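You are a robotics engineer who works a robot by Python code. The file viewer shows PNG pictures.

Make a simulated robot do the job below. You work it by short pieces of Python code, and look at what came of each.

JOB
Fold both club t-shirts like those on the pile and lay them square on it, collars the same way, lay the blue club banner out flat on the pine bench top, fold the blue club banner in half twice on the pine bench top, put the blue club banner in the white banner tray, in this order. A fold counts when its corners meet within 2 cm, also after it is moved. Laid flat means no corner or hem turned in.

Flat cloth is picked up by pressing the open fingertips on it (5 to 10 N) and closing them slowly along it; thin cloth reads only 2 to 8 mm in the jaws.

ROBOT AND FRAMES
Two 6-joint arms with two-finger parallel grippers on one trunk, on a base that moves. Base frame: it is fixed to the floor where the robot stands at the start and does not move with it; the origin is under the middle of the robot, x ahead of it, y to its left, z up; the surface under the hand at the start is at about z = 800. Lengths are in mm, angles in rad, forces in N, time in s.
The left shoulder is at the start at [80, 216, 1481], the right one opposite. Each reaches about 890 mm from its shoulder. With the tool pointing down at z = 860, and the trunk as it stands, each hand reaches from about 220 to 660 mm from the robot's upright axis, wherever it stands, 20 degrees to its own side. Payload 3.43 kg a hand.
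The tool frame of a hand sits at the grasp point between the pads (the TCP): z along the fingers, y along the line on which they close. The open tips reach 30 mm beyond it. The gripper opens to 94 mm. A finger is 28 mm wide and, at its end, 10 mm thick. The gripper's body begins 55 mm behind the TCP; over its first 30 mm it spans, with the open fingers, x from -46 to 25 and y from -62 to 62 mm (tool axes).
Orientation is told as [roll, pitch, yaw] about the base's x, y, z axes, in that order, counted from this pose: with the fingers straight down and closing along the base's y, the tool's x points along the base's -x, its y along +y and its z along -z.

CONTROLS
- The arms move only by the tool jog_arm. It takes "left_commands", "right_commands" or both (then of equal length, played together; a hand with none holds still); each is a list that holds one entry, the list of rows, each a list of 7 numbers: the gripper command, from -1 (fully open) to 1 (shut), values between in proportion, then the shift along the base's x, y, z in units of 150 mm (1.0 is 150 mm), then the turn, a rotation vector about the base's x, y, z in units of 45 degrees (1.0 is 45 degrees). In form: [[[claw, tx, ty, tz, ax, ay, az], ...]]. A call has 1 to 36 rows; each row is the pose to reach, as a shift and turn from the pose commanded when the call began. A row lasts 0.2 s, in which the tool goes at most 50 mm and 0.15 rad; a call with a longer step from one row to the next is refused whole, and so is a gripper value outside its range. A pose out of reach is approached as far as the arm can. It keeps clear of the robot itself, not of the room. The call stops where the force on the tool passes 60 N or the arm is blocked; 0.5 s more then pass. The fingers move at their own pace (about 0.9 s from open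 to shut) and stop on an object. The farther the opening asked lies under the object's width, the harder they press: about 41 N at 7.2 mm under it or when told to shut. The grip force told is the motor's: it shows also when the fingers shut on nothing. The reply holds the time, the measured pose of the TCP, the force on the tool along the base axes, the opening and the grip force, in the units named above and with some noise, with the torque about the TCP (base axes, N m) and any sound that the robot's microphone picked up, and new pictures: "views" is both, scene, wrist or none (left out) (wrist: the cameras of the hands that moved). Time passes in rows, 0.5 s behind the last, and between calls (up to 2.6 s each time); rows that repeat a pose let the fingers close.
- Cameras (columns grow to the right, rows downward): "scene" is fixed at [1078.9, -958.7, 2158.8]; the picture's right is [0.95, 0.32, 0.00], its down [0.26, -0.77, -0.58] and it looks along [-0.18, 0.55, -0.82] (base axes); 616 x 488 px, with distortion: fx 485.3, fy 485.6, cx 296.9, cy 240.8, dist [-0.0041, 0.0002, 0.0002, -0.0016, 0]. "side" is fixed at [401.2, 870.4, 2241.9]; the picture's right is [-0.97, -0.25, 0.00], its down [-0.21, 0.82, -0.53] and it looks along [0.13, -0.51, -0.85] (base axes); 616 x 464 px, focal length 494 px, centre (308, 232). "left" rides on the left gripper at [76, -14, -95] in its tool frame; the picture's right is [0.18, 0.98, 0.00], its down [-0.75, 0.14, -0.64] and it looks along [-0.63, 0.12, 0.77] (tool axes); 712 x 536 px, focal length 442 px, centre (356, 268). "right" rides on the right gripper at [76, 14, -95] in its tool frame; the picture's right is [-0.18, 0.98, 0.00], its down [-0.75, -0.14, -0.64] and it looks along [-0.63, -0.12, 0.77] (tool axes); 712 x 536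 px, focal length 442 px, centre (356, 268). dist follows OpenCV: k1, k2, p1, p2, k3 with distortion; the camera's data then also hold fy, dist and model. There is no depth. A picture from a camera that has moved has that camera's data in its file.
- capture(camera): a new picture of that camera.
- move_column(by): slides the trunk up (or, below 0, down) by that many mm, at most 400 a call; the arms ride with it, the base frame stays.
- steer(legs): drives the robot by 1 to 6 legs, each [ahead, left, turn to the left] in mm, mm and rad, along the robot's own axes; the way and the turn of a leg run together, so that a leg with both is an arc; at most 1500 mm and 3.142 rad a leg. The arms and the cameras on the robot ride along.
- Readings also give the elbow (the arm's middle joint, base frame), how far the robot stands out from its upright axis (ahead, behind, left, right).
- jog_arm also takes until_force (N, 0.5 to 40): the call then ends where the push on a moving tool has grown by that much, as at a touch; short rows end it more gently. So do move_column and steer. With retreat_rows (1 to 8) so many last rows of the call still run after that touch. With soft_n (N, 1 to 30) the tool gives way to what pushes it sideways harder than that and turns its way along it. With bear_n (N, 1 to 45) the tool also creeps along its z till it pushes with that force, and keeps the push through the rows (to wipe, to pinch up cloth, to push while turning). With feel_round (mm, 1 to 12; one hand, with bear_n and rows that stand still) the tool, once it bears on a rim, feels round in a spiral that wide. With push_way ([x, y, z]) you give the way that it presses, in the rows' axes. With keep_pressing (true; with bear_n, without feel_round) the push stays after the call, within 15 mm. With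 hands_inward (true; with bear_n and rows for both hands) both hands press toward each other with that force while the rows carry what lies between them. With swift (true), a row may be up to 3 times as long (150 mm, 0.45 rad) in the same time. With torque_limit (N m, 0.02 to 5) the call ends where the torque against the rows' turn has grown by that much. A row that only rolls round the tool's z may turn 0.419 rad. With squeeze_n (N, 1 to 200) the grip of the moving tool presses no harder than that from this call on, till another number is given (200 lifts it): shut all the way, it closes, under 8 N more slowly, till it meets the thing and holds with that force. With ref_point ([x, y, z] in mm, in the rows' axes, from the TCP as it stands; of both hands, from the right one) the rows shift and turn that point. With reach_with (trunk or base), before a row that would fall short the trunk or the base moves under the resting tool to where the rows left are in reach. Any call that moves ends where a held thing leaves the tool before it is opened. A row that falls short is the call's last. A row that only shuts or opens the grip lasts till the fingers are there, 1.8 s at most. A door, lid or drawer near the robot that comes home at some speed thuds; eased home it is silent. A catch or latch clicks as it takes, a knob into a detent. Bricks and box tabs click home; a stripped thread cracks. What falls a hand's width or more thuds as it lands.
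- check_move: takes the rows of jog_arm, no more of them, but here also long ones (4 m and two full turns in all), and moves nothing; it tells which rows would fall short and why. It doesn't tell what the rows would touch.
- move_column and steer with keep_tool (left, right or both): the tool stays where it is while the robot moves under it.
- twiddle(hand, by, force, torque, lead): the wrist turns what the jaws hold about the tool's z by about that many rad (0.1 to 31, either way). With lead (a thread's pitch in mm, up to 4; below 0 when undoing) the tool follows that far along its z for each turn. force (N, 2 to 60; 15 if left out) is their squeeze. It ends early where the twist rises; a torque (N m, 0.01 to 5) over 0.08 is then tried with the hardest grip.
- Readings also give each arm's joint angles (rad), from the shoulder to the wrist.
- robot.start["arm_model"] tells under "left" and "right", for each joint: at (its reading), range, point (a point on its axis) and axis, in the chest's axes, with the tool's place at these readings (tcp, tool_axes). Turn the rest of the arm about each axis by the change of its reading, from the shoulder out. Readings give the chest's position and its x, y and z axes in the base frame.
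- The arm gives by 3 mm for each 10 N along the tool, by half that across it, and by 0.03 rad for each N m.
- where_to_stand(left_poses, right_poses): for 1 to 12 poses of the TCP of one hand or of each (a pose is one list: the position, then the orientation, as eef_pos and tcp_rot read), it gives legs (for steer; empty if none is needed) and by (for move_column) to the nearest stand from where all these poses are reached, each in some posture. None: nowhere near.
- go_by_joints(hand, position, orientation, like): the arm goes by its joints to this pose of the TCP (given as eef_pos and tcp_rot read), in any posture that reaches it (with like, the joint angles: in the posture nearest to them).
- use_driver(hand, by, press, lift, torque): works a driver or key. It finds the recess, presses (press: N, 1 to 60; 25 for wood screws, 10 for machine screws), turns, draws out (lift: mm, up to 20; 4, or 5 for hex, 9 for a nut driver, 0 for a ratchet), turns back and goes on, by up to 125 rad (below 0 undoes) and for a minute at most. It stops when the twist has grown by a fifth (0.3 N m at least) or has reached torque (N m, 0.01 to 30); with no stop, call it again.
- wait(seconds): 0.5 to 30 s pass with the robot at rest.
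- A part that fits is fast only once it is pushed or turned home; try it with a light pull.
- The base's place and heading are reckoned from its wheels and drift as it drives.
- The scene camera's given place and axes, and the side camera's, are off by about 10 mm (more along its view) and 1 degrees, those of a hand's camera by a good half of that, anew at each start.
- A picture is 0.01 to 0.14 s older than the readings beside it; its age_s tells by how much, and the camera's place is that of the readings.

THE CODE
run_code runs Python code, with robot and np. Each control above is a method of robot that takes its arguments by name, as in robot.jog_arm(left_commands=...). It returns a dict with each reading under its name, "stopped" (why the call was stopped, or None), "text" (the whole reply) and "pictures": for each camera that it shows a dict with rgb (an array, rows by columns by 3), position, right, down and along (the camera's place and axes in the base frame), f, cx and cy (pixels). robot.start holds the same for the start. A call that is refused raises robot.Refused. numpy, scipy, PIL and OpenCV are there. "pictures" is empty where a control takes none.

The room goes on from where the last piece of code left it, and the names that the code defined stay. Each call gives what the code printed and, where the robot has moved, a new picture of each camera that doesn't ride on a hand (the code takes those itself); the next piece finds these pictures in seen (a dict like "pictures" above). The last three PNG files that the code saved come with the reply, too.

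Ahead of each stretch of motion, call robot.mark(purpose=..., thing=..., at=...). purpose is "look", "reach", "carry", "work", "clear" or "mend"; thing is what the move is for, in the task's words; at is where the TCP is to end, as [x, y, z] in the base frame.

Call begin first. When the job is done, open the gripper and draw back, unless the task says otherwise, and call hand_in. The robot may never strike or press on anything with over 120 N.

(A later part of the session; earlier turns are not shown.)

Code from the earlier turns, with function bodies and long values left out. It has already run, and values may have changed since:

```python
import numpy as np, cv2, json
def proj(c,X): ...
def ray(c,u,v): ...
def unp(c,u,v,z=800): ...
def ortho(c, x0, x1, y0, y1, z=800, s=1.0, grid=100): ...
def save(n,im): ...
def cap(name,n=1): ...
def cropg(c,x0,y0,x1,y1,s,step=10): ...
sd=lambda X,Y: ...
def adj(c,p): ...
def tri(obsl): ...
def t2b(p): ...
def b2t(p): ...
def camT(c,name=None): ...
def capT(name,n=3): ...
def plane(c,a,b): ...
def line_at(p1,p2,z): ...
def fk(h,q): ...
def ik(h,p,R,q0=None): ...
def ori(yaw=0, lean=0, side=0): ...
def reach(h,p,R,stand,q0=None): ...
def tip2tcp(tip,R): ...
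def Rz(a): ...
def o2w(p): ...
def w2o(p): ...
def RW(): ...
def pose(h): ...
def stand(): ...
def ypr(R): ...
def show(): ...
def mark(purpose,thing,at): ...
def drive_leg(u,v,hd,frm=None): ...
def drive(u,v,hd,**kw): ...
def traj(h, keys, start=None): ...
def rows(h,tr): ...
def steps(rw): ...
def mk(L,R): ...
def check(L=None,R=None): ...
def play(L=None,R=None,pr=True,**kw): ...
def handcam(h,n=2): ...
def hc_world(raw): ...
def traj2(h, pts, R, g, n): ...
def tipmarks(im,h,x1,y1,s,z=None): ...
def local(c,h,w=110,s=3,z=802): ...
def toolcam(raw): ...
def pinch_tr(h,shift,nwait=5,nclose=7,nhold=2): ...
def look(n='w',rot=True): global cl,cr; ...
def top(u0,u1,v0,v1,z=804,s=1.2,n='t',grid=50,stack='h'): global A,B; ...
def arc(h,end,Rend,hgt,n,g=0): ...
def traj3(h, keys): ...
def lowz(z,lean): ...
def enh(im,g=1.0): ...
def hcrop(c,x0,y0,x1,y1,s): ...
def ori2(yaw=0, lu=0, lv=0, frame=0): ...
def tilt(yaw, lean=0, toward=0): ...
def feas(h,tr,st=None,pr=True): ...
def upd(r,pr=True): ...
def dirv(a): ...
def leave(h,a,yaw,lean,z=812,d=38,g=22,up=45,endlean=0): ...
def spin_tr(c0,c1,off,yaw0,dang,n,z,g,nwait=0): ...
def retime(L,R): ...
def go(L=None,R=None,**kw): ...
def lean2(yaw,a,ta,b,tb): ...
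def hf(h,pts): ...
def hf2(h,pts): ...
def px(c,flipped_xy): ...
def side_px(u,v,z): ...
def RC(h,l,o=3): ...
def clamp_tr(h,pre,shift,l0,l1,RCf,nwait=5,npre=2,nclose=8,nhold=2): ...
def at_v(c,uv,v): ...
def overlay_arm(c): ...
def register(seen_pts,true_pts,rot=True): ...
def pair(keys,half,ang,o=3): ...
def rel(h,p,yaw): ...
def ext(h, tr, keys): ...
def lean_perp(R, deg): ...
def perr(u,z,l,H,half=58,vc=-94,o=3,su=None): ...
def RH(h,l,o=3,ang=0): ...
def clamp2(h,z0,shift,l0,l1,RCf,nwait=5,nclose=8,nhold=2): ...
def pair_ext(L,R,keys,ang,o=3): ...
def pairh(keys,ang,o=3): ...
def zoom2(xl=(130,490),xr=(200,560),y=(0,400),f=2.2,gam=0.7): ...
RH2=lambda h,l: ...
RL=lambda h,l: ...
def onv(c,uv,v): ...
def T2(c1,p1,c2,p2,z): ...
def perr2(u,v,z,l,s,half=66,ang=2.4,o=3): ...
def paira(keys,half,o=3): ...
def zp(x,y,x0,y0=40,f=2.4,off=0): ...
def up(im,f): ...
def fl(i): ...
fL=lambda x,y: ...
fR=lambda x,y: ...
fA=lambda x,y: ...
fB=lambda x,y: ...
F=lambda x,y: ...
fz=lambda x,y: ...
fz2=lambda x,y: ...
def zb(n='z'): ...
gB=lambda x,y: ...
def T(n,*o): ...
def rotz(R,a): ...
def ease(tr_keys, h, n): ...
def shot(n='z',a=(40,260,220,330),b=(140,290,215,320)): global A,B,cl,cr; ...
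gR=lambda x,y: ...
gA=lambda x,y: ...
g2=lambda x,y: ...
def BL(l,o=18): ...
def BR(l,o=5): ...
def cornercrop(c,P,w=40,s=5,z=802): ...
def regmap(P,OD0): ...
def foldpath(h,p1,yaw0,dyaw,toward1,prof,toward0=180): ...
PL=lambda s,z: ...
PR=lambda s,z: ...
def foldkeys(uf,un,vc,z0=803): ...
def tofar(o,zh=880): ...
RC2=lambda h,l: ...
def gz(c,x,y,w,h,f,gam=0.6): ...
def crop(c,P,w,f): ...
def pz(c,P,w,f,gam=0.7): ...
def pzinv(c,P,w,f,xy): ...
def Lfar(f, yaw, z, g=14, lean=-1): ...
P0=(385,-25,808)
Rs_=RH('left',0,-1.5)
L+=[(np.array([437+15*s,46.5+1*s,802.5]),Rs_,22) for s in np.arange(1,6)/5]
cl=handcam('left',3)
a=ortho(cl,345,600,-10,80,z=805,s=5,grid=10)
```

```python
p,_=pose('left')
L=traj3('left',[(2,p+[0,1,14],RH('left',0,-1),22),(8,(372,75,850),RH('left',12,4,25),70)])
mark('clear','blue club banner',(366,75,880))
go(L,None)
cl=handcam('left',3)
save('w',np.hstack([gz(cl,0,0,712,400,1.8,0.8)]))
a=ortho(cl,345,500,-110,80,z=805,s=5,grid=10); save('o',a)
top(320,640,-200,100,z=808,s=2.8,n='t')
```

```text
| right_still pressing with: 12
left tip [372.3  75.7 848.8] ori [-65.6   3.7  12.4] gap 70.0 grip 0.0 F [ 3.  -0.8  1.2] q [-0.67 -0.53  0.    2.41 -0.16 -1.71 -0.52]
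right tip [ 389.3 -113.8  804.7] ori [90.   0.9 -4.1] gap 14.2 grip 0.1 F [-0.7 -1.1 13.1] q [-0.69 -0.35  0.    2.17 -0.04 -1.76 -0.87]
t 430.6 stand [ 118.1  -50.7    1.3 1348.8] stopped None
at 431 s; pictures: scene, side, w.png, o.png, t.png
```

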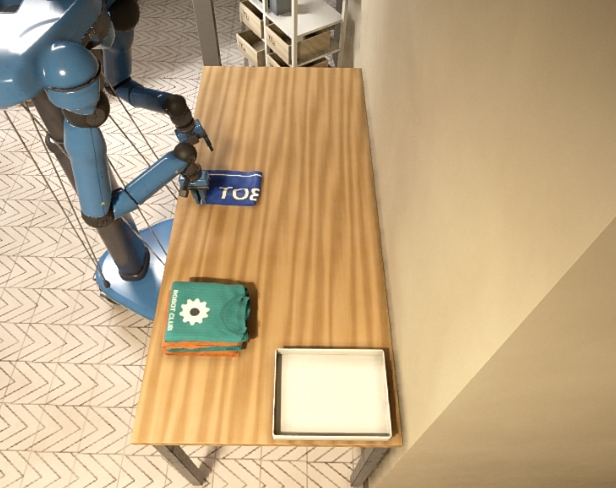

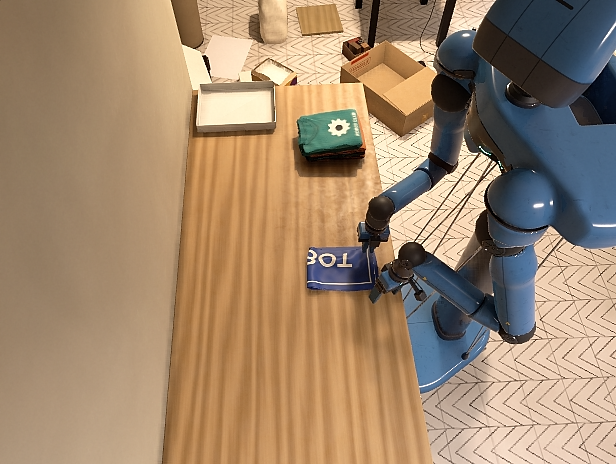

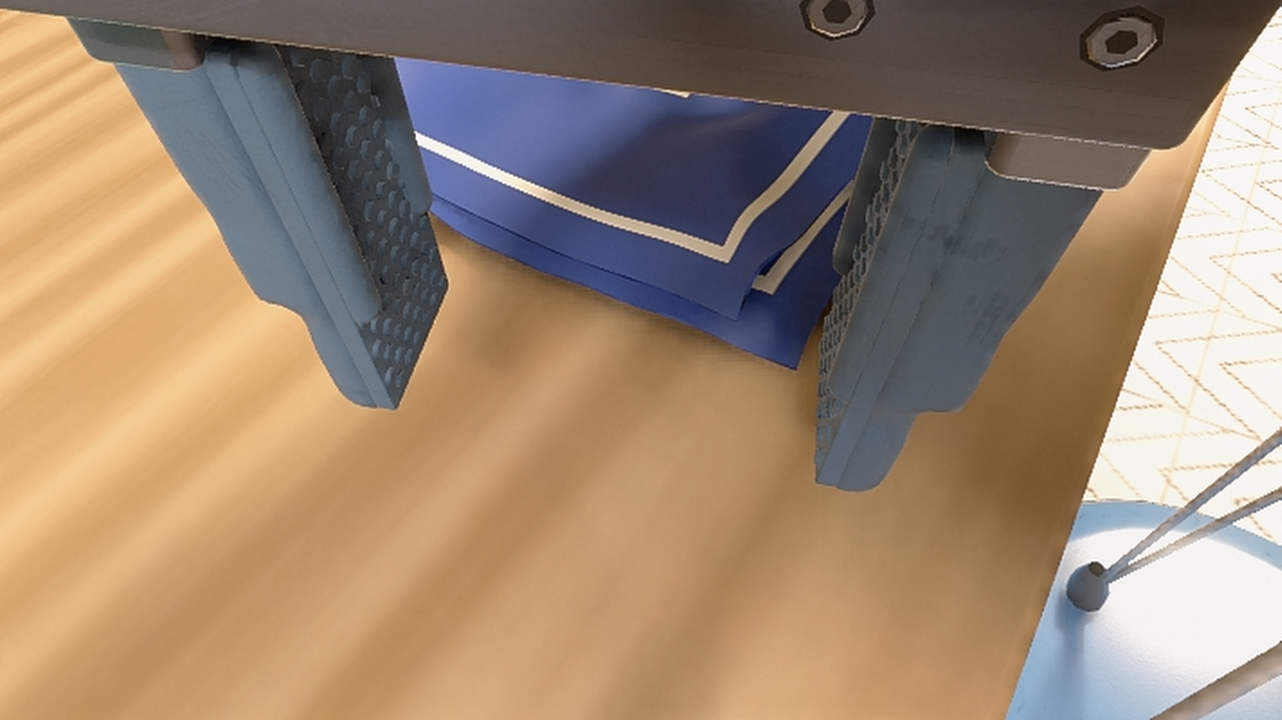

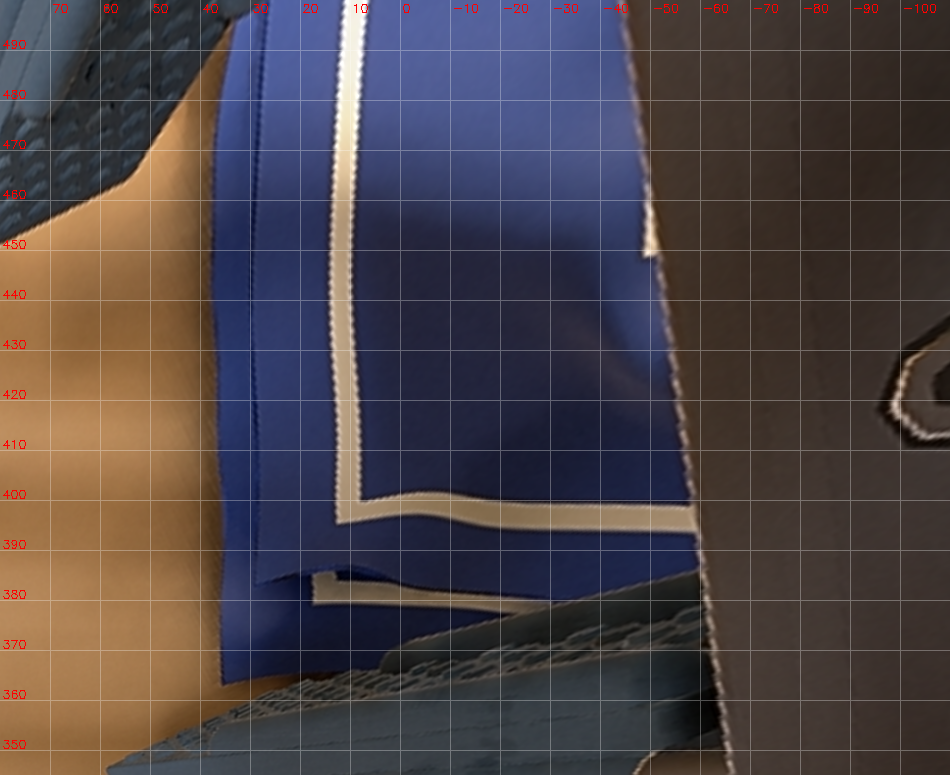

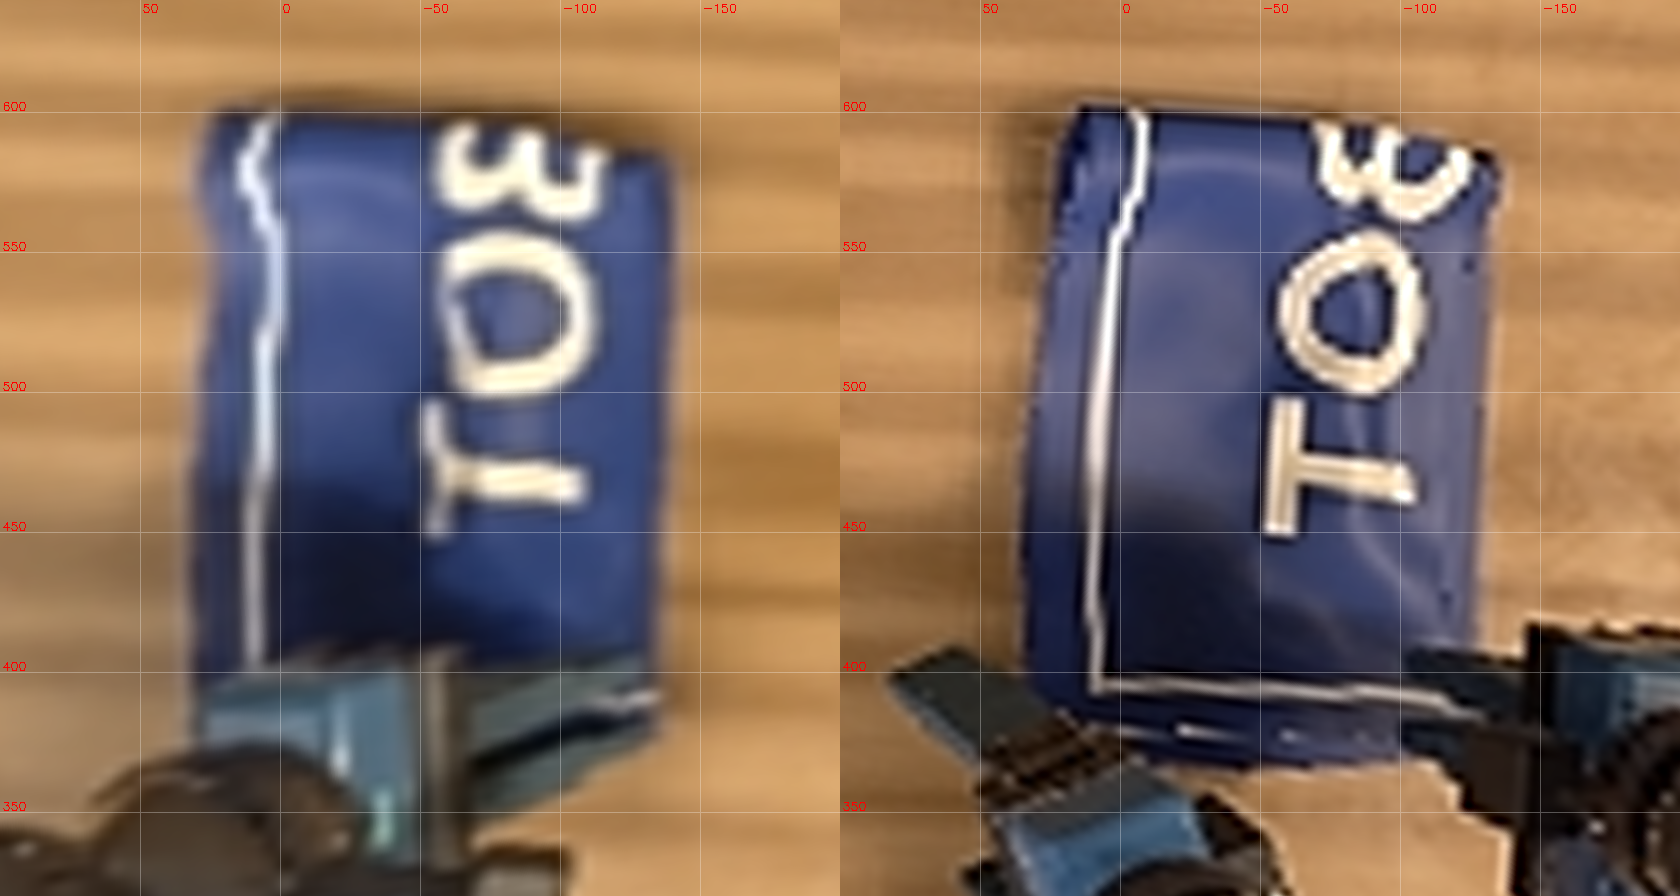

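```python
L=traj3('left',[(4,(371,22,835),RH('left',12,0,6),36),(8,(371,15,809),RH('left',12,0,0),30)])
mark('mend','blue club banner',(365,15,838))
go(L,None)
cl=handcam('left',3)
save('w',np.hstack([gz(cl,0,0,712,400,1.8,0.7)]))
a=ortho(cl,335,480,-40,70,z=804,s=6,grid=10); save('o',tipmarks((255*(a/255.)**0.7).astype(np.uint8),'left',480,70,6))
```

```text
| right_still pressing with: 12
left tip [371.2  15.4 808.8] ori [-89.9   0.4  11.9] gap 30.0 grip 0.1 F [ 0.7 -0.7  1.1] q [-0.87 -0.44  0.    2.23 -0.15 -1.65 -0.74]
right tip [ 389.3 -113.8  804.7] ori [90.   1.1 -4.1] gap 13.9 grip 0.1 F [-0.6 -0.8 12.6] q [-0.69 -0.36  0.    2.18 -0.03 -1.75 -0.87]
t 432.6 stand [ 118.1  -50.7    1.3 1348.8] stopped None
at 433 s; pictures: scene, side, w.png, o.png
```

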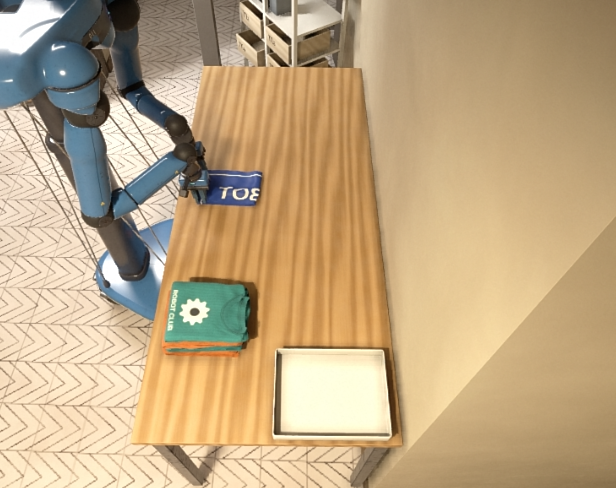

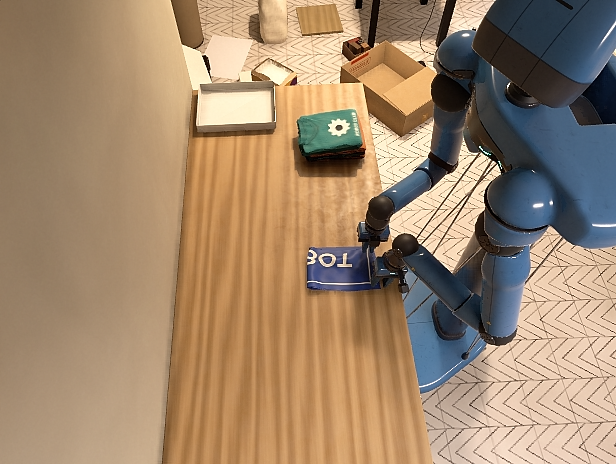

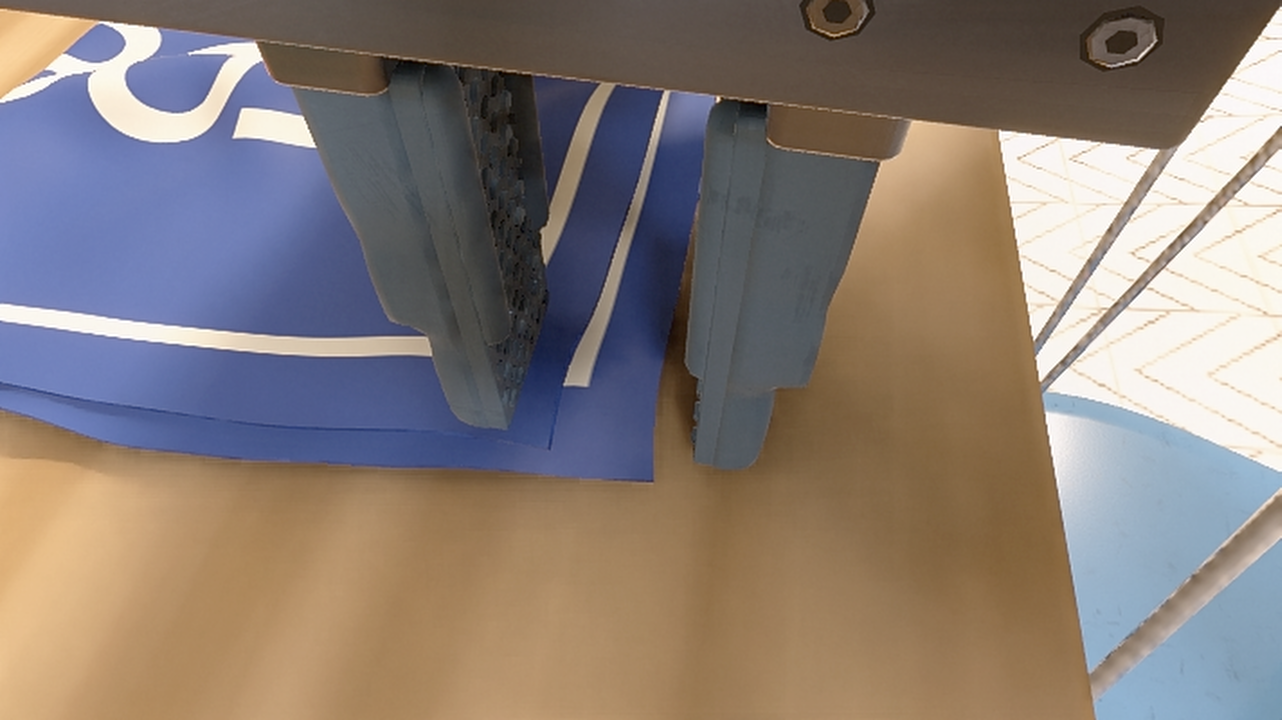

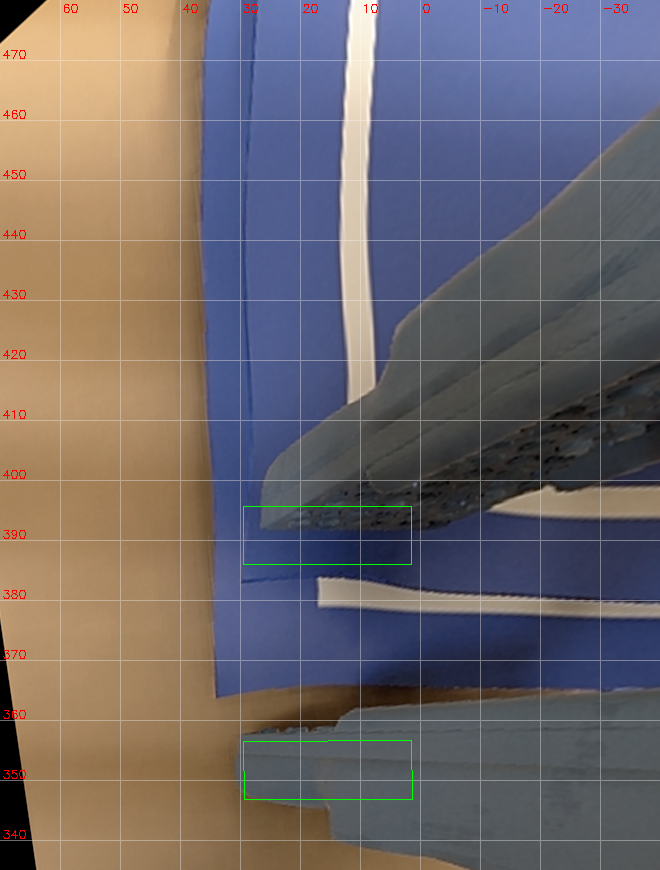

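```python
Rf=RH('left',12,0,0)
L=[(np.array([371.5,16,806]),Rf,30)]*3+[(np.array([371.5+21*s,16,806]),Rf,30) for s in np.arange(1,7)/6]
mark('mend','blue club banner',(386,16,835))
go(L,None,bear_n=3)
cl=handcam('left',3)
save('w',np.hstack([gz(cl,0,0,712,400,1.8,0.7)]))
a=ortho(cl,335,500,-40,70,z=804,s=6,grid=10); save('o',tipmarks((255*(a/255.)**0.7).astype(np.uint8),'left',500,70,6))
top(320,640,-200,100,z=808,s=2.8,n='t')
```

```text
| right_still pressing with: 12
left tip [391.8  15.9 805.6] ori [-89.8  -0.1  11.9] gap 30.0 grip 0.3 F [0.4 0.7 0.8] q [-0.81 -0.39  0.    2.19 -0.15 -1.65 -0.81]
right tip [ 389.3 -113.8  804.7] ori [90.   1.1 -4.1] gap 14.2 grip 0.0 F [-0.5 -0.4 12.3] q [-0.69 -0.36  0.    2.18 -0.03 -1.75 -0.87]
t 434.8 stand [ 118.1  -50.7    1.3 1348.8] stopped None
at 435 s; pictures: scene, side, w.png, o.png, t.png
```

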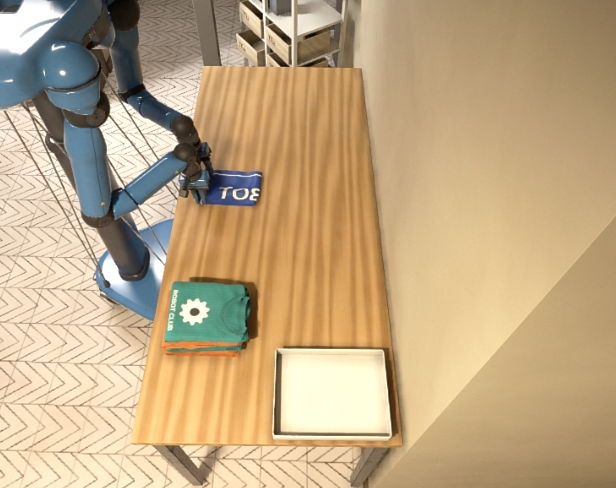

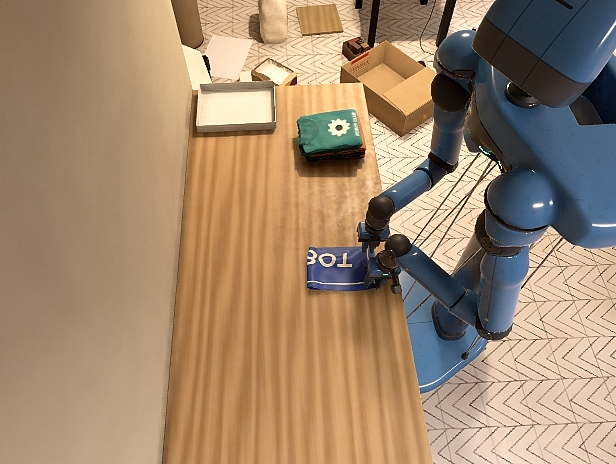

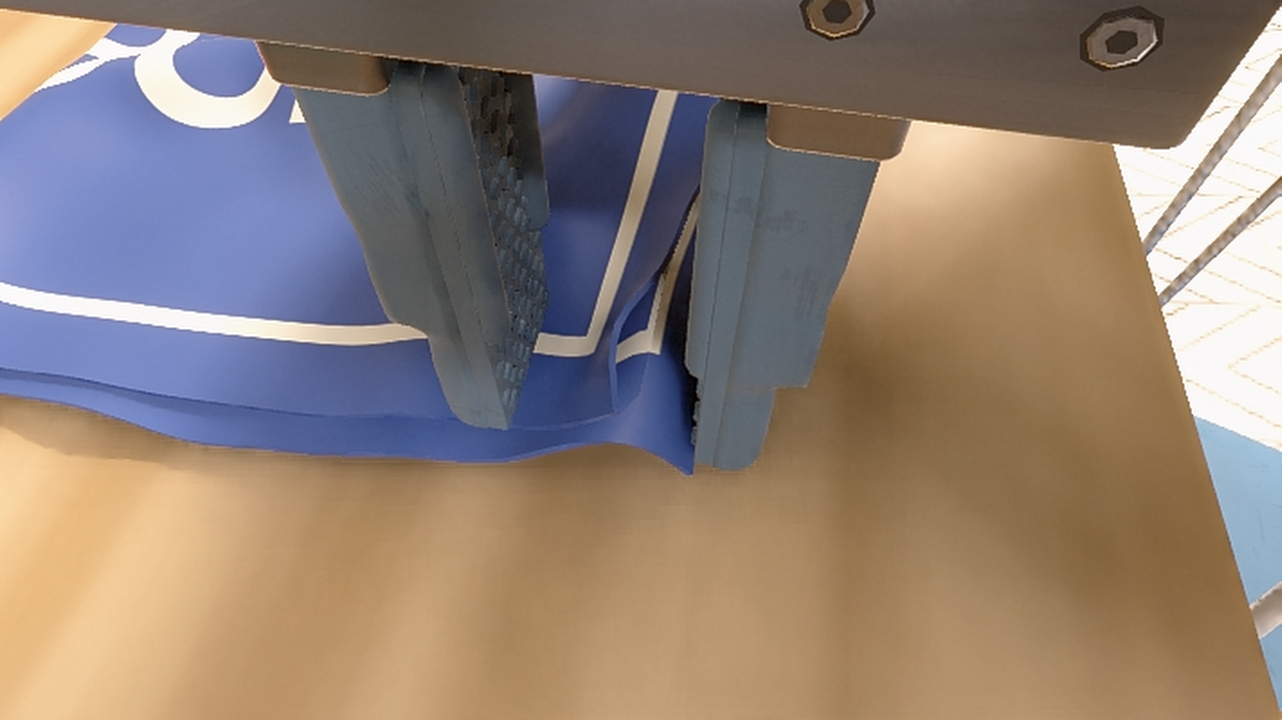

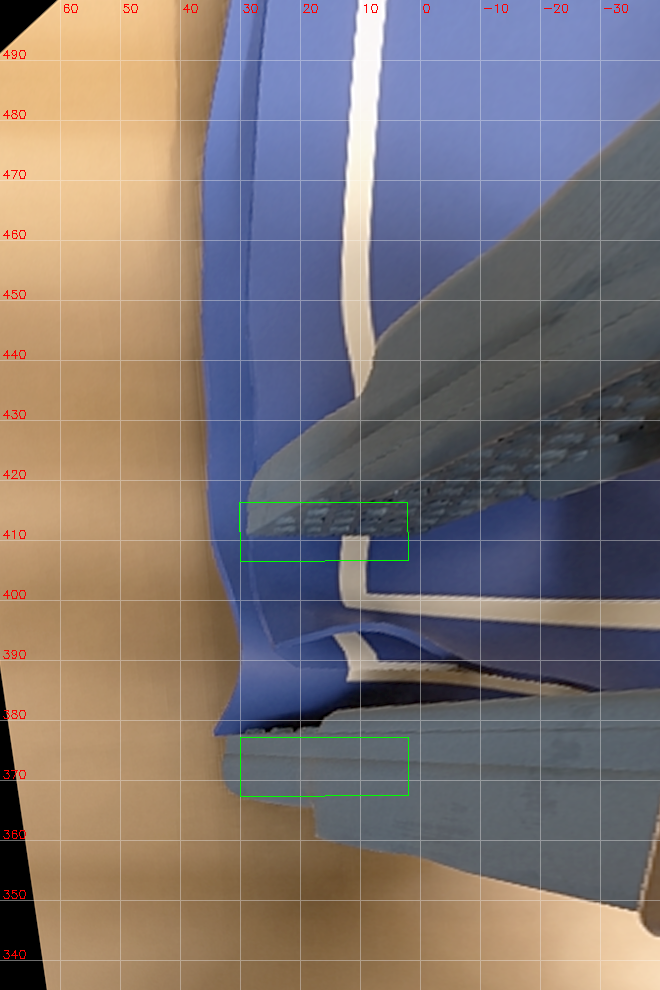

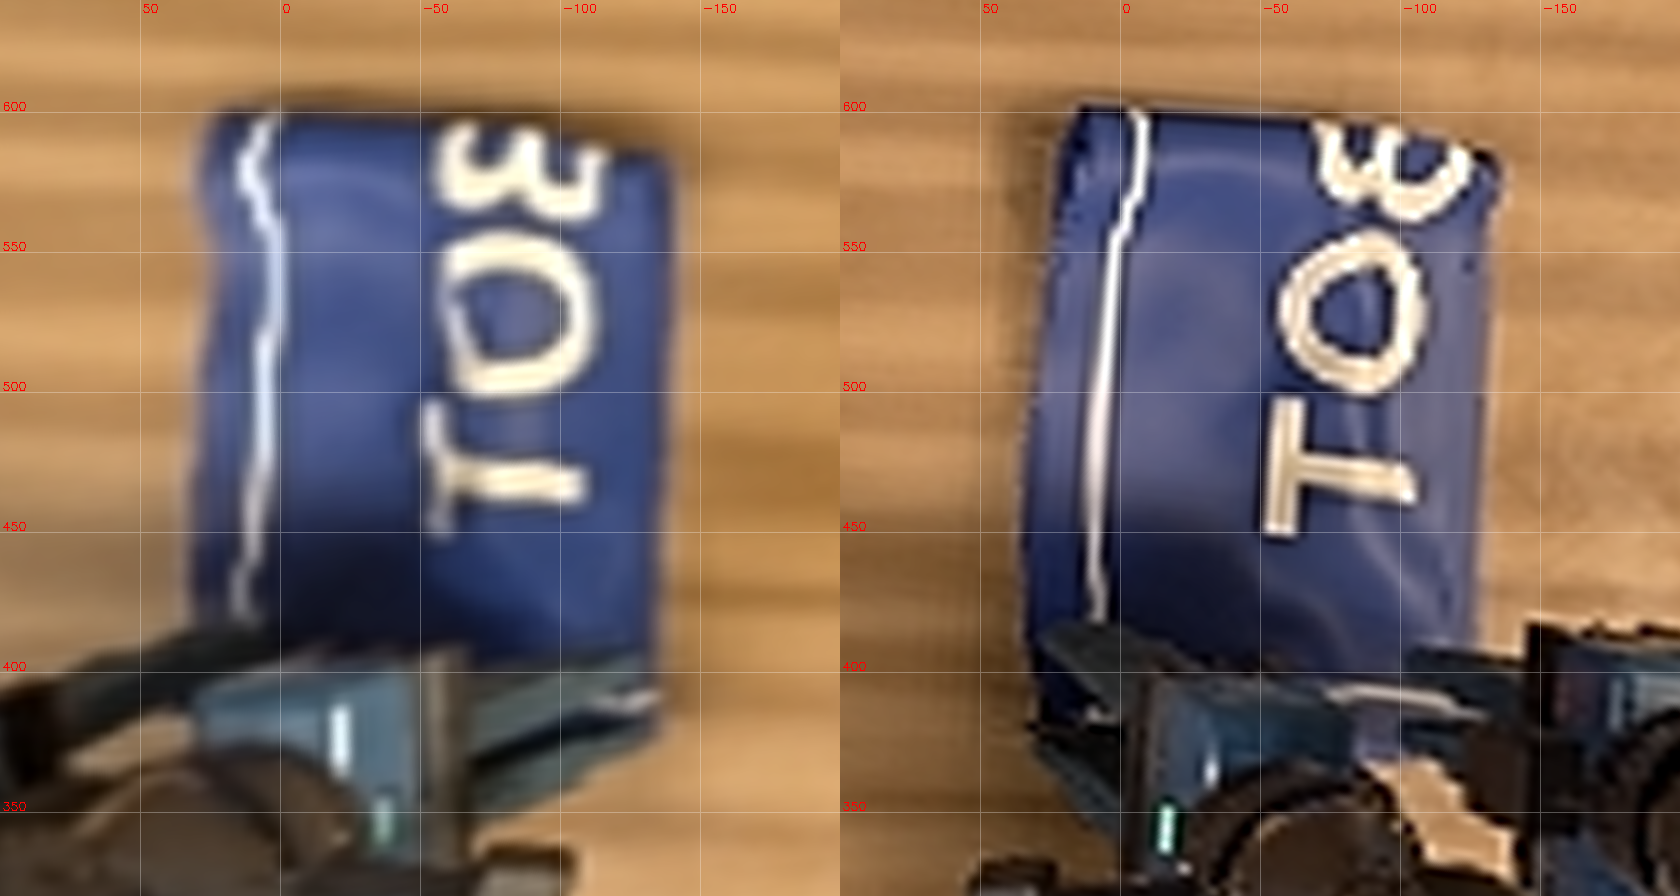

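```python
def Lf(face,g,lean,v=16,zb=800.4):
    # near finger's inner face at u=face, its outer edge on the bench
    a=np.radians(lean)
    return (np.array([face+g/2*np.cos(a),v,zb+(g/2+10)*np.sin(a)]),RH('left',lean,0,0),g)
L=[Lf(376,30,10,zb=800.8),Lf(374,30,8,zb=800.8)]+[Lf(374-16*s,30,8,zb=800.8) for s in np.arange(1,6)/5]
mark('mend','blue club banner',(369,16,834))
go(L,None,bear_n=3)
def seeL(u1=500):
    global cl
    cl=handcam('left',3)
    save('w',np.hstack([gz(cl,0,0,712,400,1.8,0.7)]))
    a=ortho(cl,335,u1,-40,70,z=804,s=6,grid=10); save('o',tipmarks((255*(a/255.)**0.7).astype(np.uint8),'left',u1,70,6))
    top(320,640,-200,100,z=808,s=2.8,n='t')
seeL()
```

```text
| right_still pressing with: 12
left tip [375.   15.5 803.7] ori [-90.3  -0.    8.3] gap 29.4 grip 0.1 F [7.6 1.  4.9] q [-0.81 -0.4   0.    2.2  -0.1  -1.7  -0.8 ]
right tip [ 389.3 -113.7  804.6] ori [90.   1.1 -4. ] gap 14.2 grip 0.0 F [-1.4 -0.9 12.9] q [-0.69 -0.36  0.    2.18 -0.03 -1.76 -0.87]
t 436.7 stand [ 118.1  -50.7    1.3 1348.8] stopped None
at 438 s; pictures: scene, side, w.png, o.png, t.png
```

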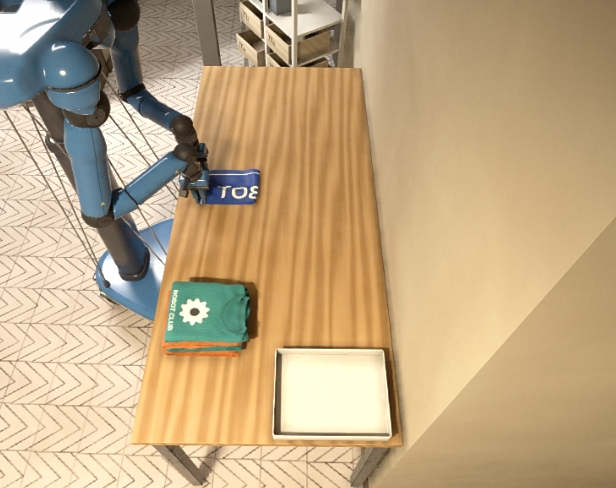

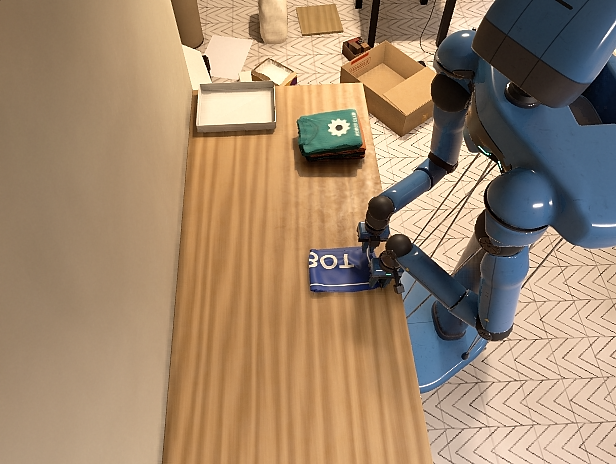

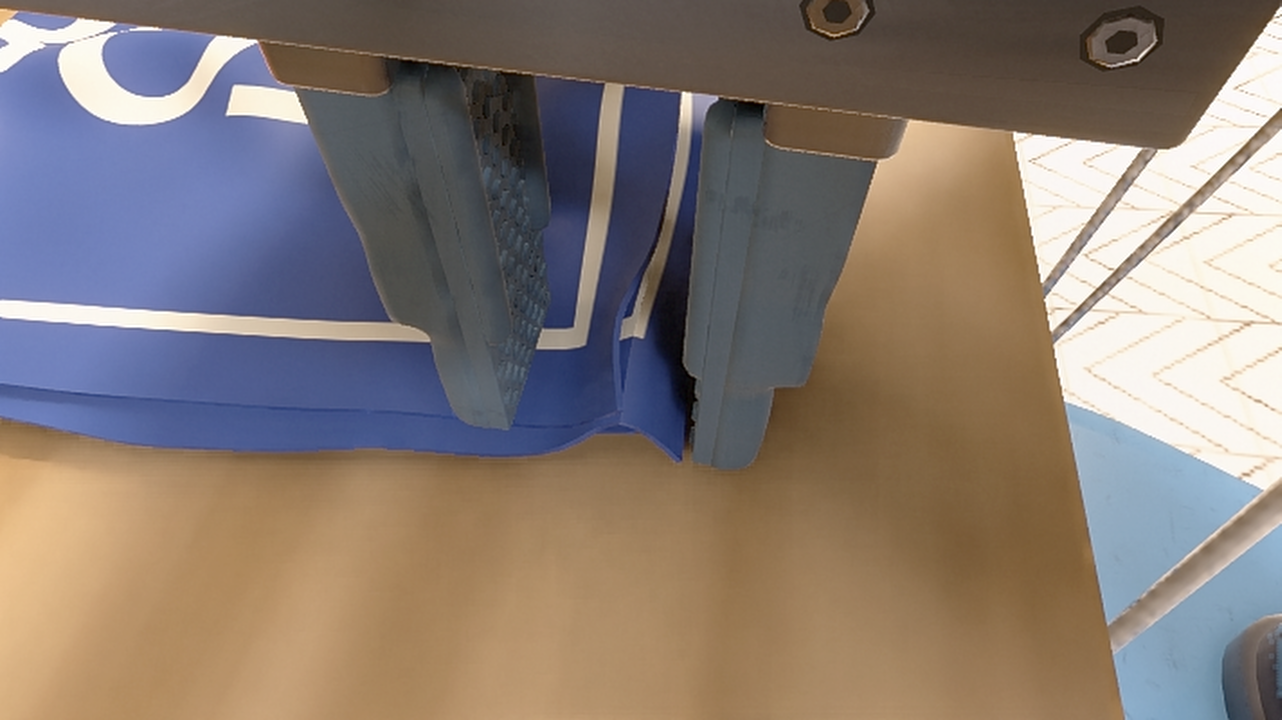

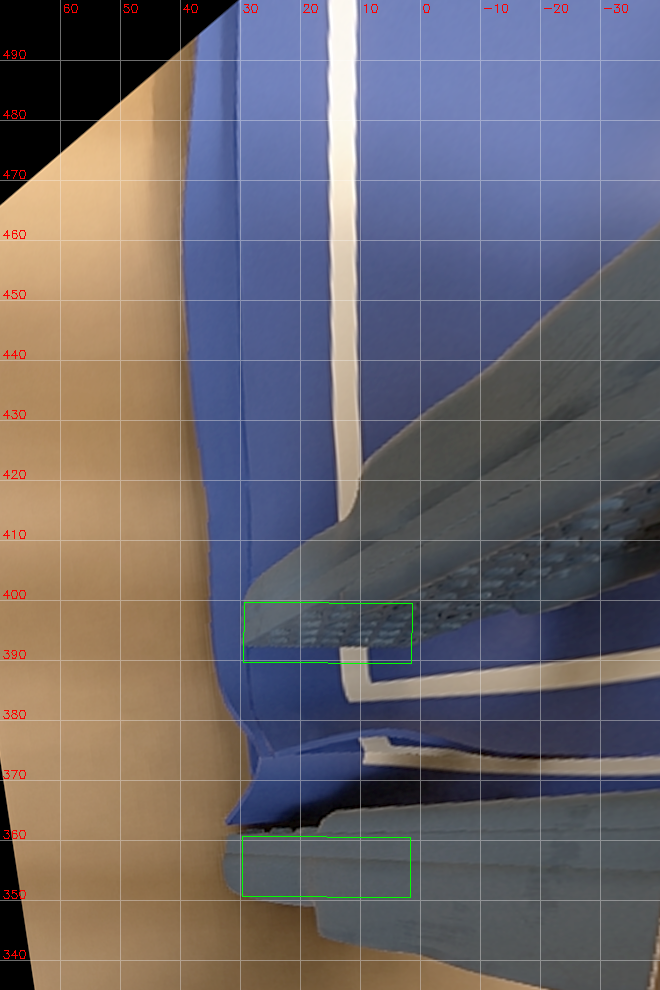

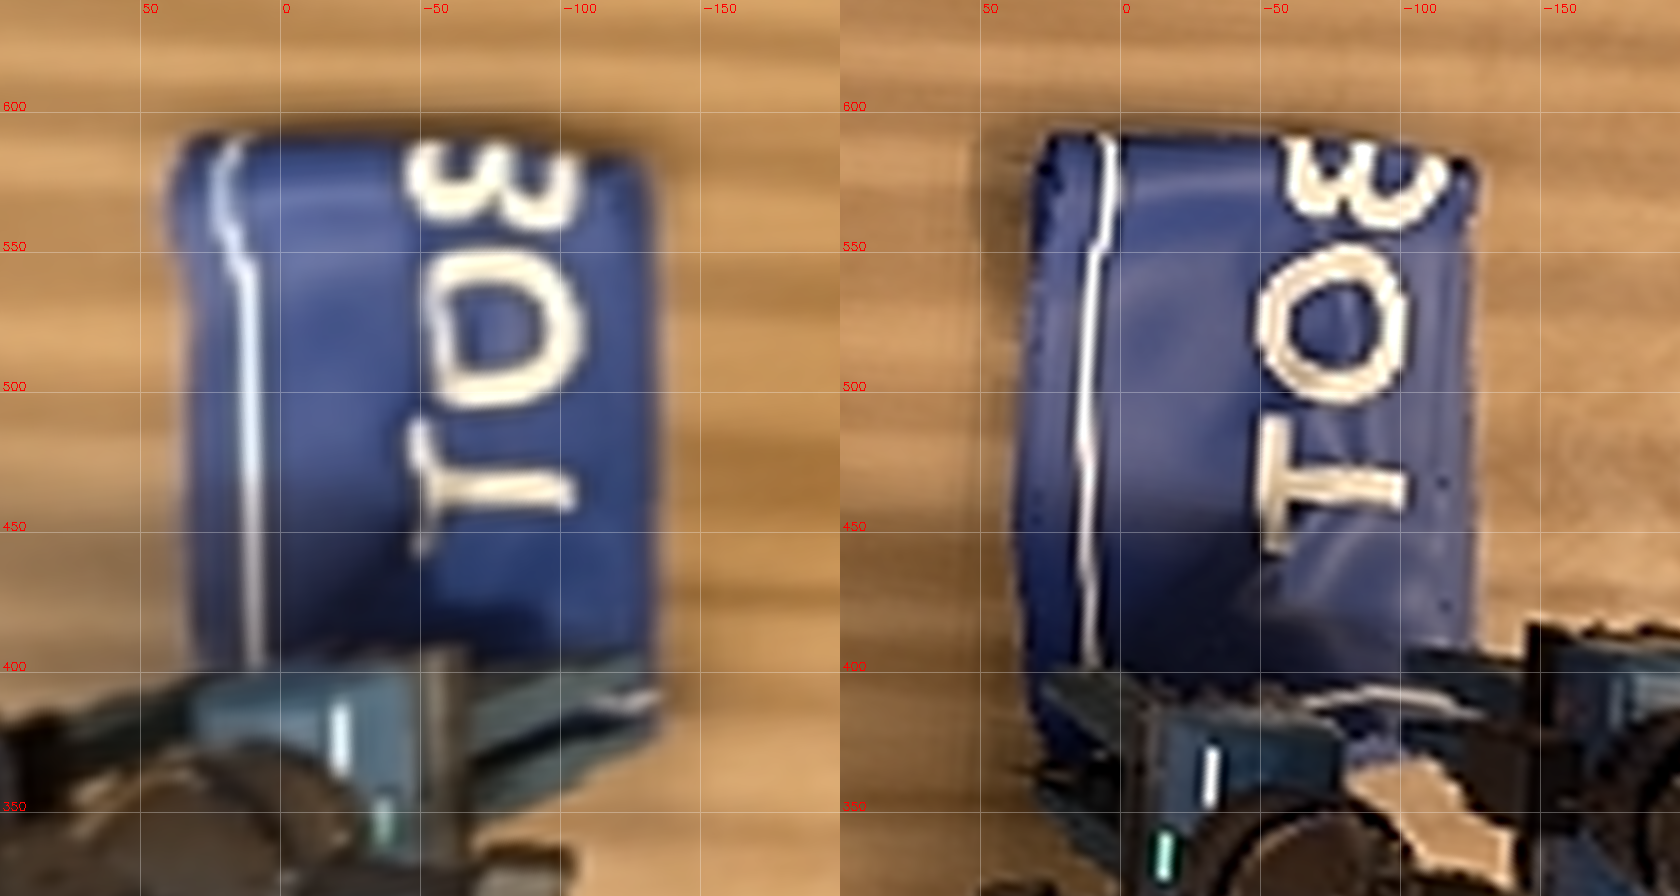

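```python
p,_=pose('left')
L=traj3('left',[(2,p+[-2,0,16],RH('left',8,0,0),34),(4,(372,28,834),RH('left',7,6,0),50),(8,(378,60,832),RH('left',5,18,0),70)])
mark('clear','blue club banner',(375,69,860))
go(L,None)
cl=handcam('left',4)
save('w',np.hstack([gz(cl,0,0,712,400,1.8,0.7)]))
save('z',pz(cl,(372,25,806),90,6,0.6))
top(320,640,-200,100,z=808,s=2.8,n='t')
```

```text
| right_still pressing with: 12
left tip [376.8  60.8 830.7] ori [-91.5  18.    5.2] gap 70.0 grip 0.0 F [ 3.  -1.3 -0.6] q [-0.22 -0.52  0.    2.33  0.3  -1.65 -1.34]
right tip [ 389.3 -113.8  804.7] ori [90.   1.1 -4.1] gap 13.9 grip 0.0 F [-0.7 -0.9 12.5] q [-0.69 -0.36  0.    2.18 -0.03 -1.75 -0.87]
t 439.7 stand [ 118.1  -50.7    1.3 1348.8] stopped None
at 440 s; pictures: scene, side, w.png, z.png, t.png
```

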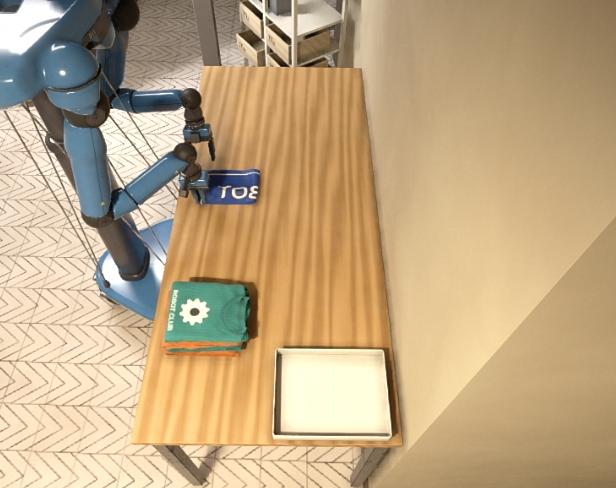

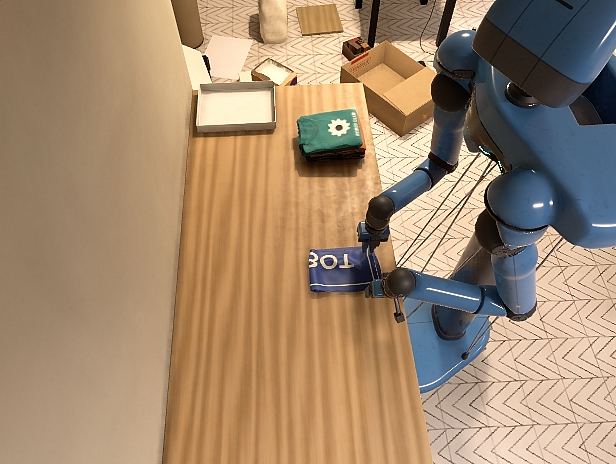

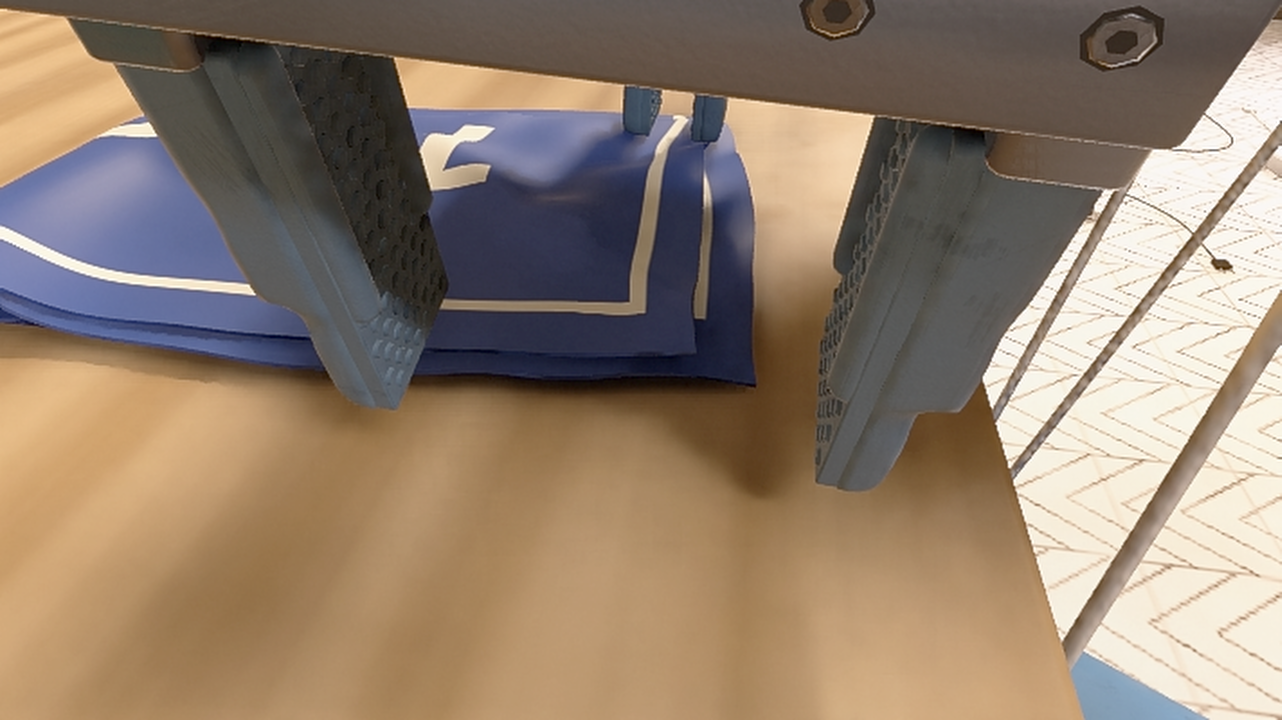

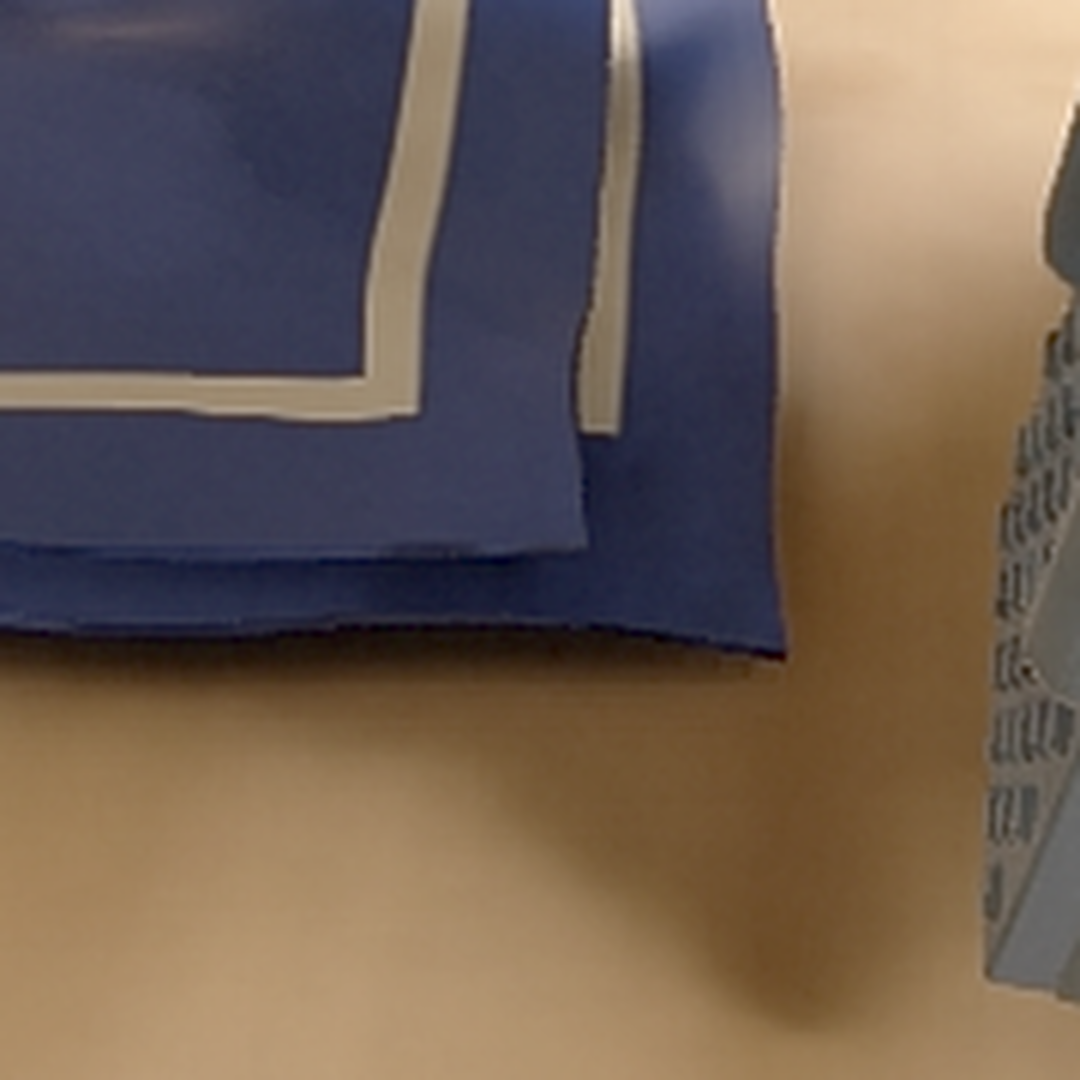

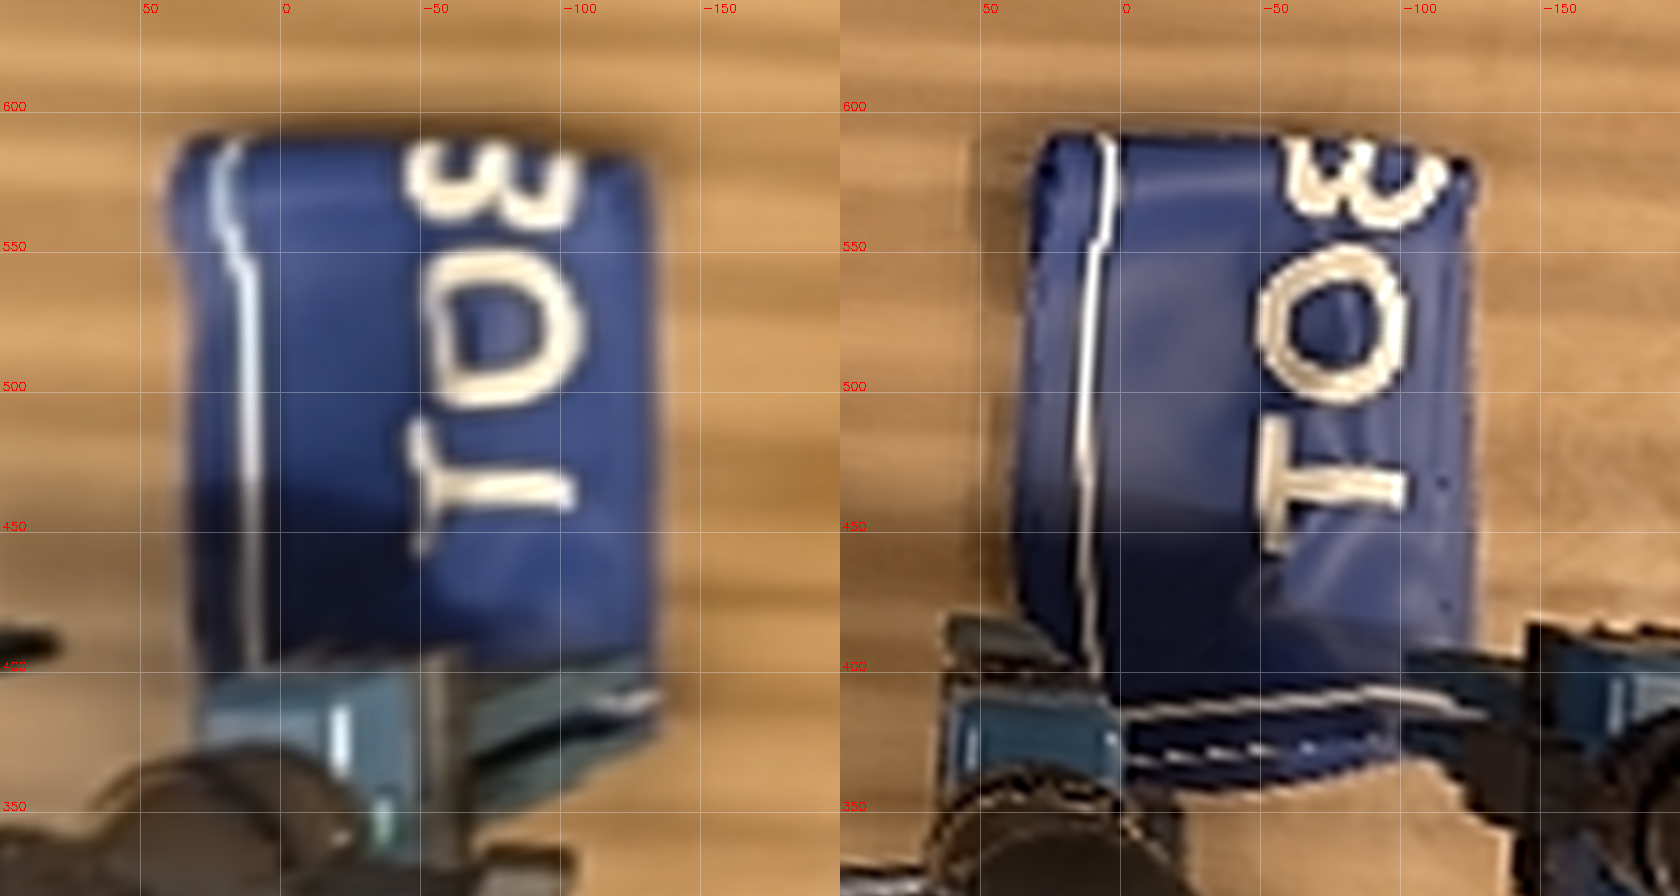

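```python
P0=(372,25,806)
for nm,xy in(('L3',(787,658)),('L4',(586,550))):
    print(nm,[unp(cl,*pzinv(cl,P0,90,6,xy),z=z).round(1).tolist() for z in(802,806,810)])
print(cl['position'])
a=ortho(cl,330,620,-140,70,z=804,s=4.2,grid=20); save('o',(255*(a/255.)**0.7).astype(np.uint8))
save('z',gz(cl,200,170,260,70,7,0.4))
```

```text
L3 [[354.2, 30.8, 802.0], [354.2, 35.4, 806.0], [354.2, 39.9, 810.0]]
L4 [[368.7, 21.5, 802.0], [368.2, 26.4, 806.0], [367.7, 31.2, 810.0]]
[353.53435702 167.15188637 922.26522663]
at 440 s; pictures: o.png, z.png
```

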